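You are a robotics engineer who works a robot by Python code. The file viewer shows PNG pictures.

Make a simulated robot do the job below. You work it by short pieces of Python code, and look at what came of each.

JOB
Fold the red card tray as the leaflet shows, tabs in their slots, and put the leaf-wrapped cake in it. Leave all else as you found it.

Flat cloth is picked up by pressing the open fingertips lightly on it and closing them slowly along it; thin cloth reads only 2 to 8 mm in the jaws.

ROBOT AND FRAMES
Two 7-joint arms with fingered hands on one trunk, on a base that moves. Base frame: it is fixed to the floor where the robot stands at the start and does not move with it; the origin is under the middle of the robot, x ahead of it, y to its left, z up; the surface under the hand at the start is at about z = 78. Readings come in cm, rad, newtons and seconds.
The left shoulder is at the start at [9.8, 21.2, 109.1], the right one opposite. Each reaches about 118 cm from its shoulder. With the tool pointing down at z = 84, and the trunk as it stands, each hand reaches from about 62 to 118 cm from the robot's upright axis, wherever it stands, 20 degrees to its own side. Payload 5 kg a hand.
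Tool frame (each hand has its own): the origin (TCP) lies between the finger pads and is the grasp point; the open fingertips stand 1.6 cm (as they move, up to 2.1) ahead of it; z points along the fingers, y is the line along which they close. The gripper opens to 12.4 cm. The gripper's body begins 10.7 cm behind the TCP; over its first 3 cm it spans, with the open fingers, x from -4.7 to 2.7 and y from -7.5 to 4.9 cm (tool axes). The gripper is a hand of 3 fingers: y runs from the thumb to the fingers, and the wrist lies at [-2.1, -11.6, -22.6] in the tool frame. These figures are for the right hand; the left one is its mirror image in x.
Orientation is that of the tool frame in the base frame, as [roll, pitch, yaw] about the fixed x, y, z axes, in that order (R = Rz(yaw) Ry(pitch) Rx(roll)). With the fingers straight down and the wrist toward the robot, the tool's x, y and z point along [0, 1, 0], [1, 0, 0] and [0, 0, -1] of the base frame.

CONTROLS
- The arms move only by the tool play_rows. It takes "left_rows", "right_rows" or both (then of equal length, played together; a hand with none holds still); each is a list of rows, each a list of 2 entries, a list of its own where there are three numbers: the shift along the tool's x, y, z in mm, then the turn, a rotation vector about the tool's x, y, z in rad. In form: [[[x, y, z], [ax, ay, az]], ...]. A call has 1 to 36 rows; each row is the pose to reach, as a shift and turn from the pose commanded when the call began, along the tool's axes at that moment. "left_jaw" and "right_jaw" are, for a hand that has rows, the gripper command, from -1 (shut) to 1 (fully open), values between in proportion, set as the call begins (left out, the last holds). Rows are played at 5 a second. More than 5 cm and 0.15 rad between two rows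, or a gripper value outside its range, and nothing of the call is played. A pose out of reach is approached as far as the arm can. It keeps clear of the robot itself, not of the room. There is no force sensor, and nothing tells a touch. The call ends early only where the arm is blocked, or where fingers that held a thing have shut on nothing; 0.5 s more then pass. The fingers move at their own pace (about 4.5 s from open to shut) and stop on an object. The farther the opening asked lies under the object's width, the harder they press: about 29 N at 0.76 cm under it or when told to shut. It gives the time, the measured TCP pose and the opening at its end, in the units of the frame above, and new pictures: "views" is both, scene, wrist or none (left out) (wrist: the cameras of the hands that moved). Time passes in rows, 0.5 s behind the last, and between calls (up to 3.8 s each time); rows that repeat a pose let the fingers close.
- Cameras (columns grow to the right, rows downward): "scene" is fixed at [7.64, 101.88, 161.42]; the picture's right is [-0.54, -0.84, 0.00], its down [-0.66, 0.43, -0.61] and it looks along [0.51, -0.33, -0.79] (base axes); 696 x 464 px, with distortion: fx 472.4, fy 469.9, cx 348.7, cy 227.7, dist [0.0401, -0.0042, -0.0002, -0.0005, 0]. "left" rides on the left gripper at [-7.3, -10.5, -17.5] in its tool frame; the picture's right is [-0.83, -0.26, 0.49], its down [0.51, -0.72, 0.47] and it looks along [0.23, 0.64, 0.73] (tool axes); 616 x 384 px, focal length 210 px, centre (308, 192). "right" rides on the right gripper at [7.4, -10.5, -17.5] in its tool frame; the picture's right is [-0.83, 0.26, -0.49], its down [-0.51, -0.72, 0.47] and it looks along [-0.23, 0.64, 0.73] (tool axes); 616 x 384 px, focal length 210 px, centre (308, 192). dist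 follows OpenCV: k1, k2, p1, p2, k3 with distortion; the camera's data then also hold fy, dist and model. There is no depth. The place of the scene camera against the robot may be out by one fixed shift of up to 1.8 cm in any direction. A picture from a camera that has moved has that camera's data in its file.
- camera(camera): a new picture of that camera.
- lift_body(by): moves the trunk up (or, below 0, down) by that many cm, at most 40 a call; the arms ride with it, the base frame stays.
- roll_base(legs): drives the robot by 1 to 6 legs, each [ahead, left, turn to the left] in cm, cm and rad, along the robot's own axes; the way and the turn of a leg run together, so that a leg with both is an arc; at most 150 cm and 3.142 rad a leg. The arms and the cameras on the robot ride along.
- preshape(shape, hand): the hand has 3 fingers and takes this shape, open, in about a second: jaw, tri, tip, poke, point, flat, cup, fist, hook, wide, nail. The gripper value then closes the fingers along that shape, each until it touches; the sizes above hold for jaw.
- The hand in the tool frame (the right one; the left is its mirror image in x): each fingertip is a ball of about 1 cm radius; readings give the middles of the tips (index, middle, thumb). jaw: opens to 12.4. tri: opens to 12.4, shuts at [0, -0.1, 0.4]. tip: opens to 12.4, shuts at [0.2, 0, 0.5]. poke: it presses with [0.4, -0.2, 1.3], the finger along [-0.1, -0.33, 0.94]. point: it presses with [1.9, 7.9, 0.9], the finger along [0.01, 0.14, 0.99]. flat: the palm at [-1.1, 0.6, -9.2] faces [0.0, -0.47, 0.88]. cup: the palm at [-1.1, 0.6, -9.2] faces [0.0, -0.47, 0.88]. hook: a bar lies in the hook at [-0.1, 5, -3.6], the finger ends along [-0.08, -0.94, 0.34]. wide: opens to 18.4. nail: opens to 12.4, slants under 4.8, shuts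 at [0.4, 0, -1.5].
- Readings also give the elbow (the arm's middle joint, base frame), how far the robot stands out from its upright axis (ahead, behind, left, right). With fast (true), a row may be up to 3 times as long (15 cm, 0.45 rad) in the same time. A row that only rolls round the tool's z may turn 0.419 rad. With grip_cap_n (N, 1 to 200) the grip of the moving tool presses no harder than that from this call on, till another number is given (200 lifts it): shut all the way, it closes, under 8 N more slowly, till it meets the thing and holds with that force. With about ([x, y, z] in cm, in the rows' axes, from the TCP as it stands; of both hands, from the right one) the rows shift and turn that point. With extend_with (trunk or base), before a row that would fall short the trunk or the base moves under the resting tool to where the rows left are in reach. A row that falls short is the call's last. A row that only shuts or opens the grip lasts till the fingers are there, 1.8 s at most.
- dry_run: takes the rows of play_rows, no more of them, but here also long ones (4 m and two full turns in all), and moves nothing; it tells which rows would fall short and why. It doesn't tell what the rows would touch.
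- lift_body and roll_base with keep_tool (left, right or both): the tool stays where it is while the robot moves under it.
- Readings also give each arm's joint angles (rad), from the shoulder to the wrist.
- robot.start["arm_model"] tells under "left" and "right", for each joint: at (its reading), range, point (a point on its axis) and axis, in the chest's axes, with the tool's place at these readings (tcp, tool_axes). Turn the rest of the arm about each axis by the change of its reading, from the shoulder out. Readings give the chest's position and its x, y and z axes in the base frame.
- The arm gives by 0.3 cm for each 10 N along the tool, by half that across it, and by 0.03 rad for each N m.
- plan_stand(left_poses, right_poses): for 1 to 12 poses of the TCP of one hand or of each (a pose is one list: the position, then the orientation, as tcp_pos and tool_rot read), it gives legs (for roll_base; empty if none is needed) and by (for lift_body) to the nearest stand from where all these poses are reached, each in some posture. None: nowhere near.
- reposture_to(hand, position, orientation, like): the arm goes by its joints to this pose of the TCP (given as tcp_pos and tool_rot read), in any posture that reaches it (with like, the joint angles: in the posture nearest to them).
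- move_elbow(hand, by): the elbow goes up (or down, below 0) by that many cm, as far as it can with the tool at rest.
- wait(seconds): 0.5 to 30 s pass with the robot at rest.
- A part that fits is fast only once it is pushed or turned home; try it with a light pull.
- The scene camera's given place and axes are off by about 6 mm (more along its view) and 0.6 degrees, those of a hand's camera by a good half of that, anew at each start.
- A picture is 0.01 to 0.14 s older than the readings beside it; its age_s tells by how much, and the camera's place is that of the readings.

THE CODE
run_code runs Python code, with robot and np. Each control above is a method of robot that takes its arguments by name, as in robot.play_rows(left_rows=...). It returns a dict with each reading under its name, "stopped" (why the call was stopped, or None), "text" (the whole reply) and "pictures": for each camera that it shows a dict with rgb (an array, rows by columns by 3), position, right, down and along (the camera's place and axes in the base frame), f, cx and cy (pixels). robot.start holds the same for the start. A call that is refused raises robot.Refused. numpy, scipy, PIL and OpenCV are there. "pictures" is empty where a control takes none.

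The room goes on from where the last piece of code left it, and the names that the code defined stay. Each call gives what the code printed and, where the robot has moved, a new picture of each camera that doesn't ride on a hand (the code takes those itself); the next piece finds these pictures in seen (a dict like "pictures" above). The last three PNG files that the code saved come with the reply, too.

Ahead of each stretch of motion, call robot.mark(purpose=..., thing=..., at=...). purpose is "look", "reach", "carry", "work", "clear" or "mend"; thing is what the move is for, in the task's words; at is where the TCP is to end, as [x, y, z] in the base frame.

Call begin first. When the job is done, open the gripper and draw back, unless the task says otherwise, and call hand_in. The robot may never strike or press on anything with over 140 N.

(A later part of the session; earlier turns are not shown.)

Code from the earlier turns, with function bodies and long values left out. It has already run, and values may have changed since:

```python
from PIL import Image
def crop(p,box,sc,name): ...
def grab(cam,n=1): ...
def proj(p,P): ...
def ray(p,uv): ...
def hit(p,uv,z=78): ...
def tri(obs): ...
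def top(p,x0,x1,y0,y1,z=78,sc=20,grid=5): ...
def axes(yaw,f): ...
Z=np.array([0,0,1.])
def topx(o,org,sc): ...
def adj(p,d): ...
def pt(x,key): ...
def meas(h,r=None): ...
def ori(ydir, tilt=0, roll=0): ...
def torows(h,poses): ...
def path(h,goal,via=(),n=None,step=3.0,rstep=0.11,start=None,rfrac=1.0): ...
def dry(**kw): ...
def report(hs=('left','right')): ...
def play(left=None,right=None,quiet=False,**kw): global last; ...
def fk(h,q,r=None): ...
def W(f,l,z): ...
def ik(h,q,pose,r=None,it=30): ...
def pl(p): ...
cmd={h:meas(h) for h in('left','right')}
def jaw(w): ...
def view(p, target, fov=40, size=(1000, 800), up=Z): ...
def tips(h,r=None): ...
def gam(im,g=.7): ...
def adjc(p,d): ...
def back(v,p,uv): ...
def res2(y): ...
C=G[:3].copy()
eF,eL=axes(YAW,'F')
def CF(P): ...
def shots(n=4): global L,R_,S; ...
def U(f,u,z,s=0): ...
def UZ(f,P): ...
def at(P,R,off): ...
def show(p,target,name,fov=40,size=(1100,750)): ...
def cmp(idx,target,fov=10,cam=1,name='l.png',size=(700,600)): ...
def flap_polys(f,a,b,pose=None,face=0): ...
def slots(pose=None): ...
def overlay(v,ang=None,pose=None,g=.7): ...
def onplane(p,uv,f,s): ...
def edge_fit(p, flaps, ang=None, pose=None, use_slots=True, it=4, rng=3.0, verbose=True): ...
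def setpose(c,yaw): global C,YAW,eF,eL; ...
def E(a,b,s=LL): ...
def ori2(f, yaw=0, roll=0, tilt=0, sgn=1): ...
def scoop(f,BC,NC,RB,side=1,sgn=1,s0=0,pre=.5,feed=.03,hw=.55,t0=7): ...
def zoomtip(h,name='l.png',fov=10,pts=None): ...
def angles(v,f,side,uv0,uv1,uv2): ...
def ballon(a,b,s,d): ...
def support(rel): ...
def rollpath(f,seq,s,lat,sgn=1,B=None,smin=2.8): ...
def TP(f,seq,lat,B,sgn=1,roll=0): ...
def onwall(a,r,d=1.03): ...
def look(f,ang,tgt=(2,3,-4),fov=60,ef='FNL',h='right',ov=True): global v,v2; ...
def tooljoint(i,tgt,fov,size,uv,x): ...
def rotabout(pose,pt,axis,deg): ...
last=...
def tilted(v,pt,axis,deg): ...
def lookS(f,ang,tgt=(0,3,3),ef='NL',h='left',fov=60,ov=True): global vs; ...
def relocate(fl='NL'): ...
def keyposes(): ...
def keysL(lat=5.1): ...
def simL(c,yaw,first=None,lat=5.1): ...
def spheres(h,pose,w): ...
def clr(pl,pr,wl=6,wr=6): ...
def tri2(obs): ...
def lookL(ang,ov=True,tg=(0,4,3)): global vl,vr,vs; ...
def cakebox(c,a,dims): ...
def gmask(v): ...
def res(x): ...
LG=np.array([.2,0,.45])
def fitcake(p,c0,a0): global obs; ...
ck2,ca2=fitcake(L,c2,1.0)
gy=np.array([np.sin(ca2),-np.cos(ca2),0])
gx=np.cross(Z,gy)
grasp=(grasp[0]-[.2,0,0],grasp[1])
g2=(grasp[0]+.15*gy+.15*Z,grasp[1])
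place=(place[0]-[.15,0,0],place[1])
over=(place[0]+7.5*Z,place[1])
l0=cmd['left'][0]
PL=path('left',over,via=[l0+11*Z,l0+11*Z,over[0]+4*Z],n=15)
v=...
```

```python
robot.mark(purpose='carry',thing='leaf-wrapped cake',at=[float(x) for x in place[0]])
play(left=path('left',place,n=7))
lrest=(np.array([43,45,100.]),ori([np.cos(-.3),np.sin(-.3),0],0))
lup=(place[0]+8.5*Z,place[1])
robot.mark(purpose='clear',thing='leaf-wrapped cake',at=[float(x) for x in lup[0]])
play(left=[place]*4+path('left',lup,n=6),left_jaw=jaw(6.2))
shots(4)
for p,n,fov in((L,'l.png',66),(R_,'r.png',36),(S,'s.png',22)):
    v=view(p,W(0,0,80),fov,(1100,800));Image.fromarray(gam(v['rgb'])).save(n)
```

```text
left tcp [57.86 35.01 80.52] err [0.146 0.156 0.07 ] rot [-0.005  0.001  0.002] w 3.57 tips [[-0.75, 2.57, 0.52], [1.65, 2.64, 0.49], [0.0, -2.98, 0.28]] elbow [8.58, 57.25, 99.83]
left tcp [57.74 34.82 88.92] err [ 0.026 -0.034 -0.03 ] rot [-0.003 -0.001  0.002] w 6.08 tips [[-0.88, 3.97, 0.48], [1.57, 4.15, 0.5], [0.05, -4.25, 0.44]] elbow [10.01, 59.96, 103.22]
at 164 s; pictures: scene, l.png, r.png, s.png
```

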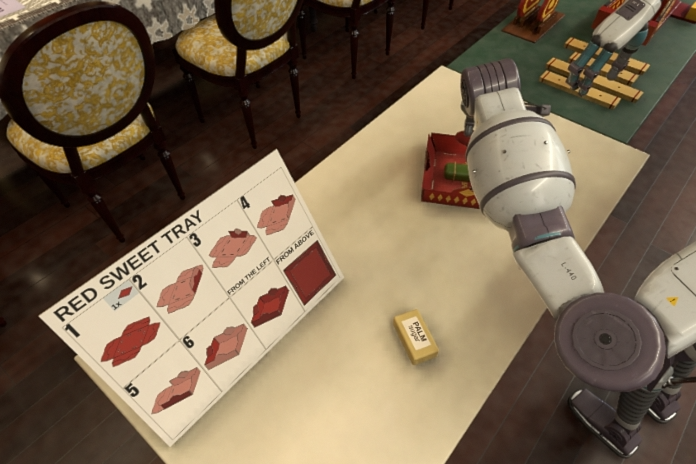

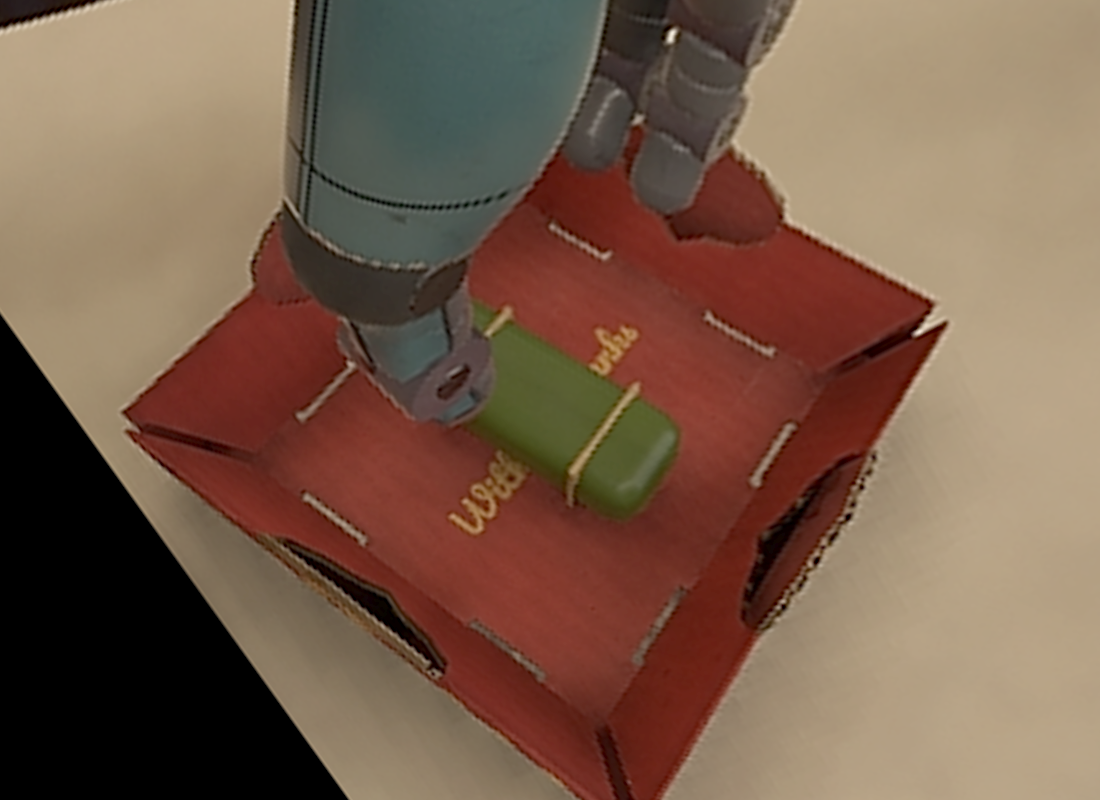

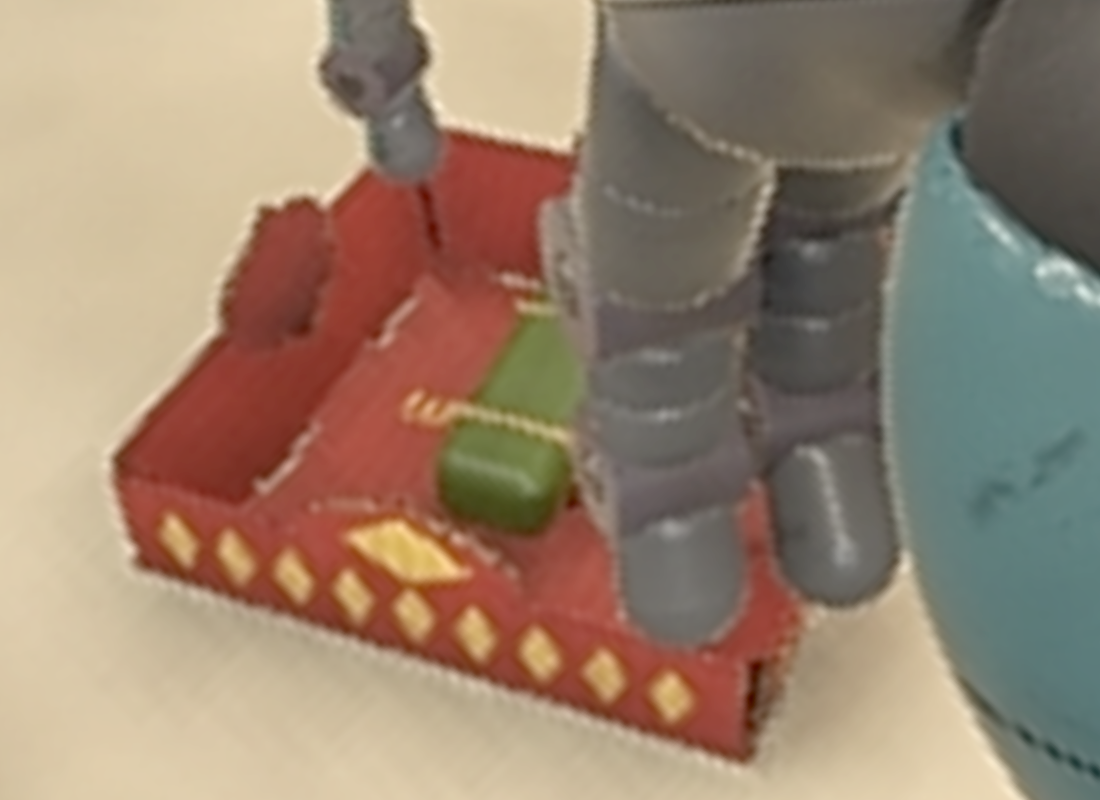

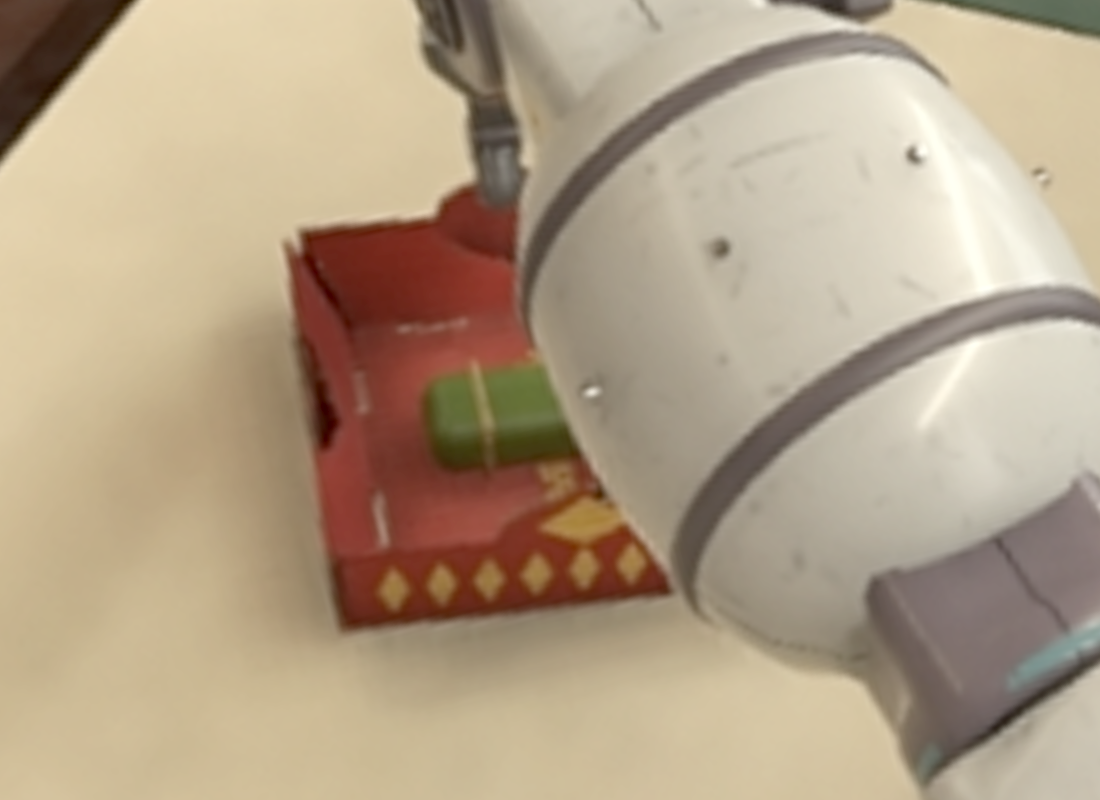

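```python
lrest=(np.array([43,39,101.]),ori([np.cos(-.45),np.sin(-.45),0],0))
PL=path('left',lrest,via=[cmd['left'][0]+8*Z],n=11)
q=np.array(last['left_joint angles'])
for p in PL:q,e=ik('left',q,p)
print(q,e,fk('left',q)[2][[3,5]])
r=dry(left=PL)
if 'every row' in r['text'] and e<.3:
    robot.mark(purpose='clear',thing='red card tray with the leaf-wrapped cake',at=[float(x) for x in lrest[0]])
    play(left=PL,left_jaw=1)
    shots(6)
    s0=robot.start['pictures']['scene']['rgb']
    Image.fromarray(np.hstack([np.asarray(s0,np.uint8),np.clip(S['rgb'],0,255).astype(np.uint8)])).resize((1948,650),Image.LANCZOS).save('cmp.png')
    for p,n,fov in((L,'l.png',45),(S,'s.png',22)):
        v=view(p,W(0,0,80),fov,(1100,800));Image.fromarray(gam(v['rgb'])).save(n)
```

```text
[-0.127  0.939  0.594  2.44   1.206 -1.359  0.01 ] 0.008643595604011707 [[ -4.376  60.972 106.159]
 [ 33.5    45.951 123.555]]
every row is in reach
left fingertips at the last pose, as now bent (base frame): [[46.4, 36.5, 100.5], [47.5, 38.6, 100.5], [39.4, 40.8, 100.6]]
left tcp [ 43.07  38.84 101.02] err [ 0.07 -0.16  0.02] rot [ 0.001  0.    -0.003] w 11.82 tips [[-0.87, 6.93, 0.41], [1.52, 7.06, 0.46], [-0.03, -7.14, 0.2]] elbow [-4.04, 60.4, 105.36]
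at 166 s; pictures: scene, cmp.png, l.png, s.png
```

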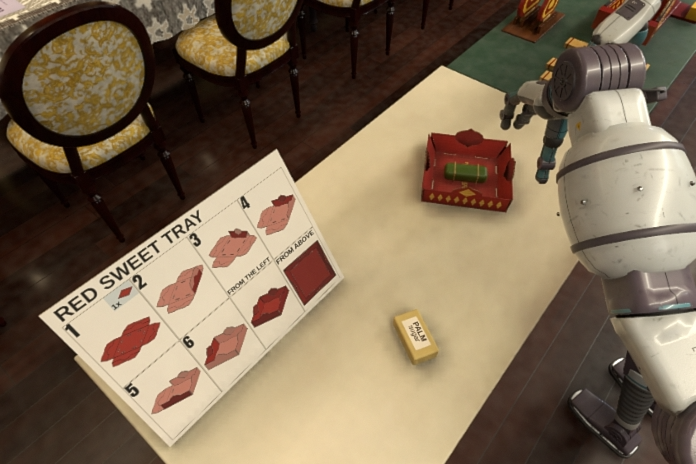

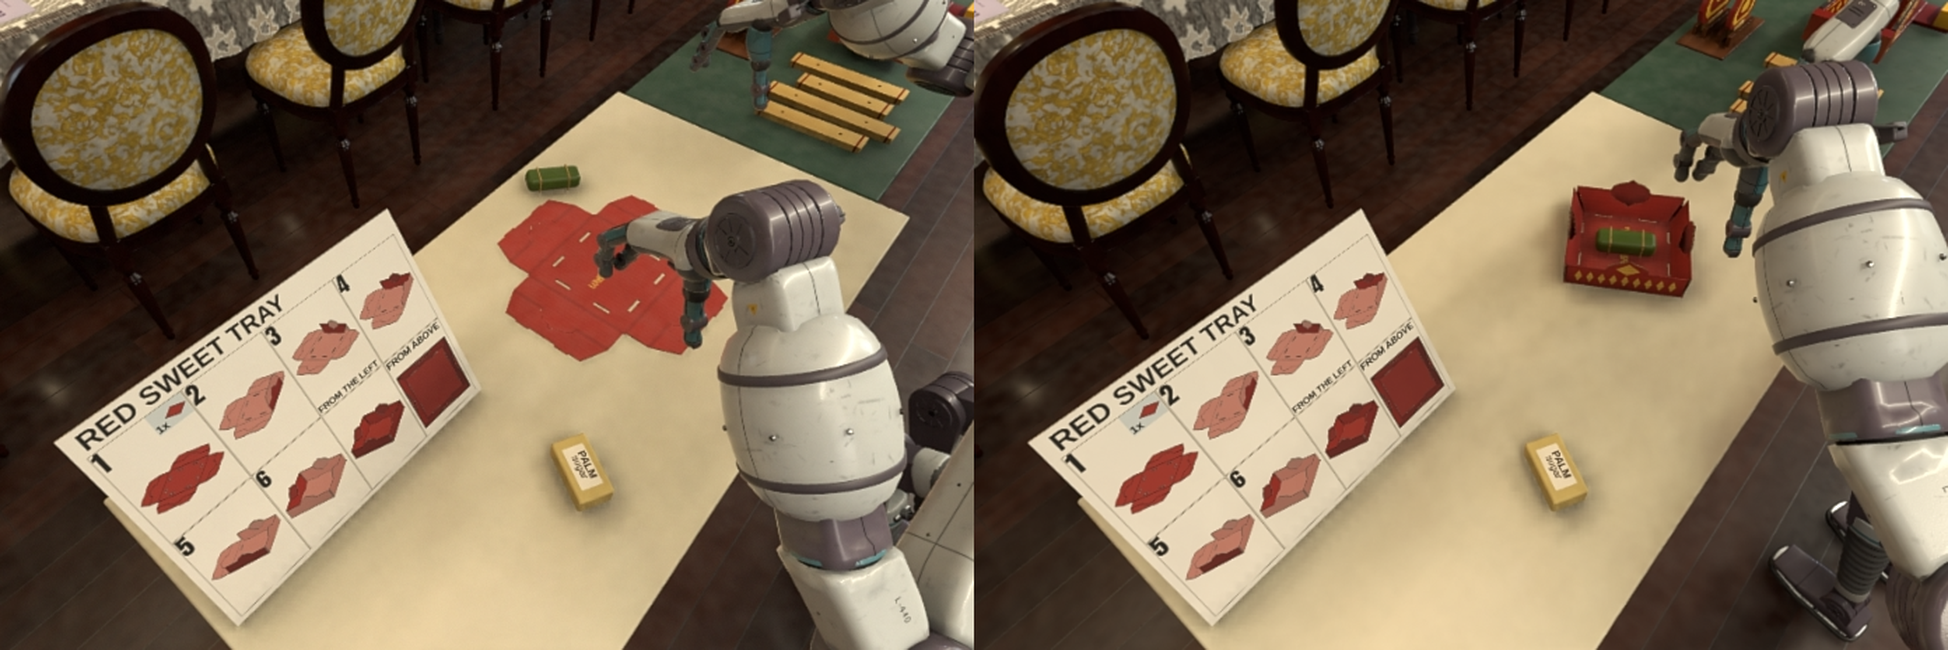

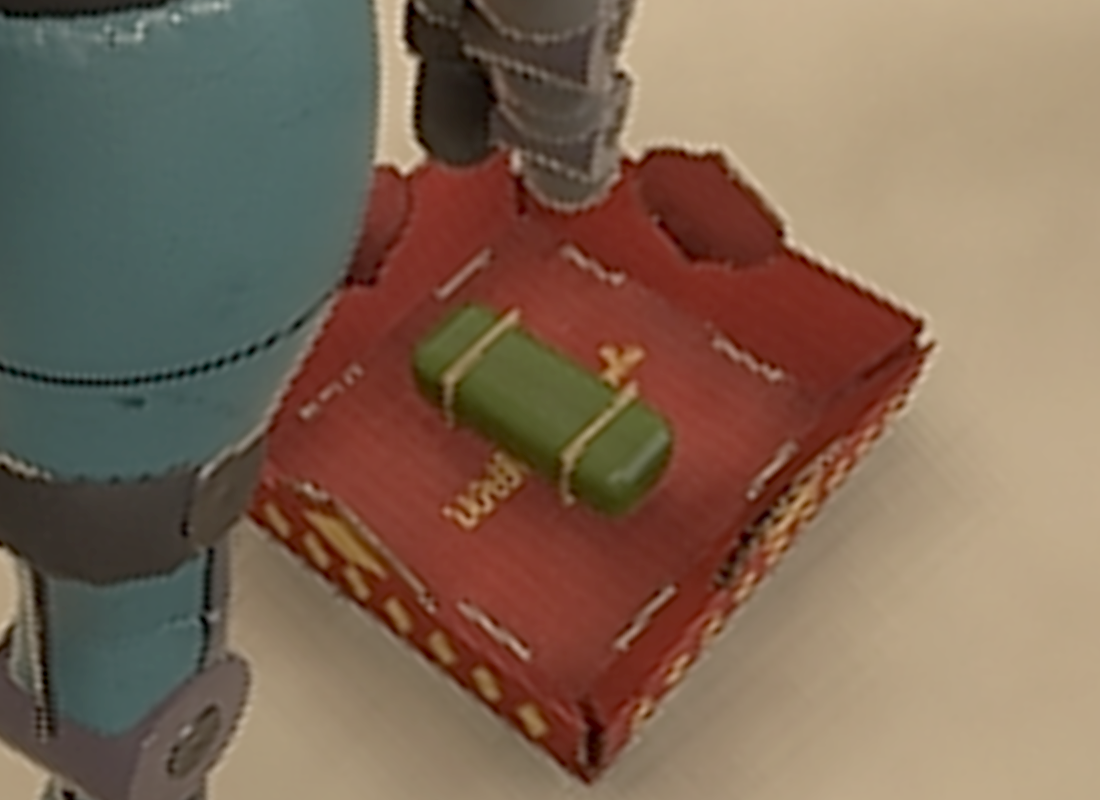

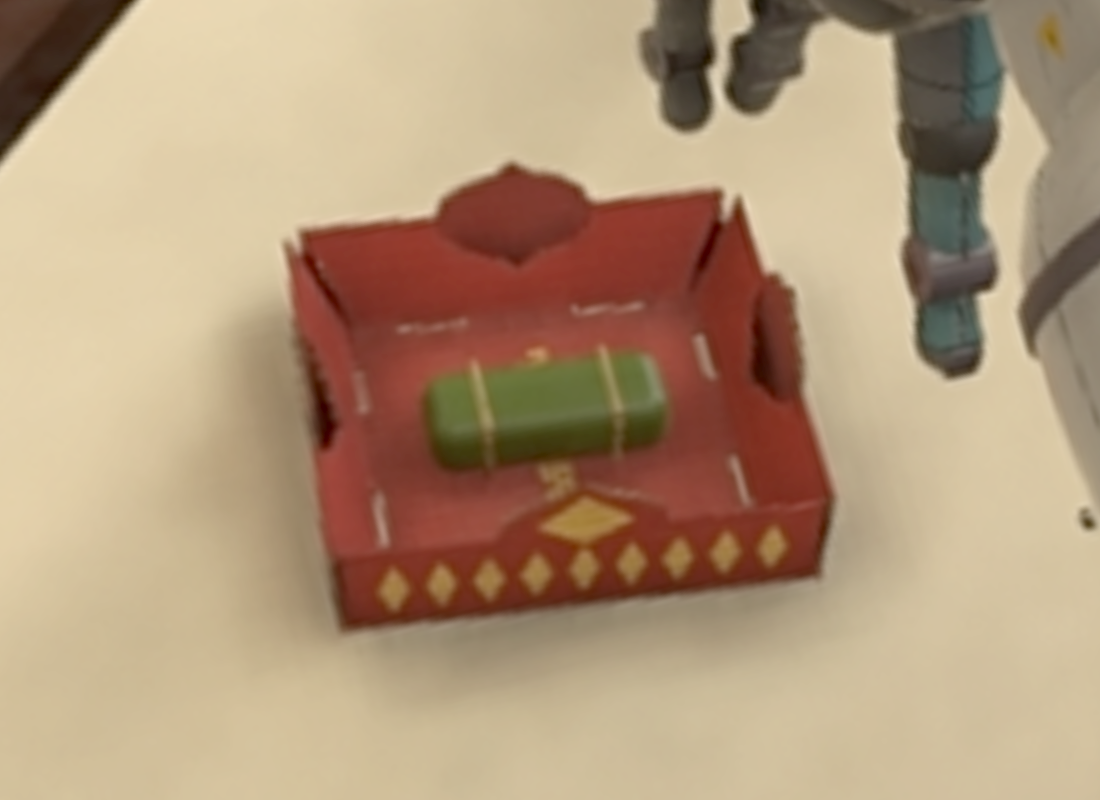

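Request:
hand_in()

```text
Handed in.
```

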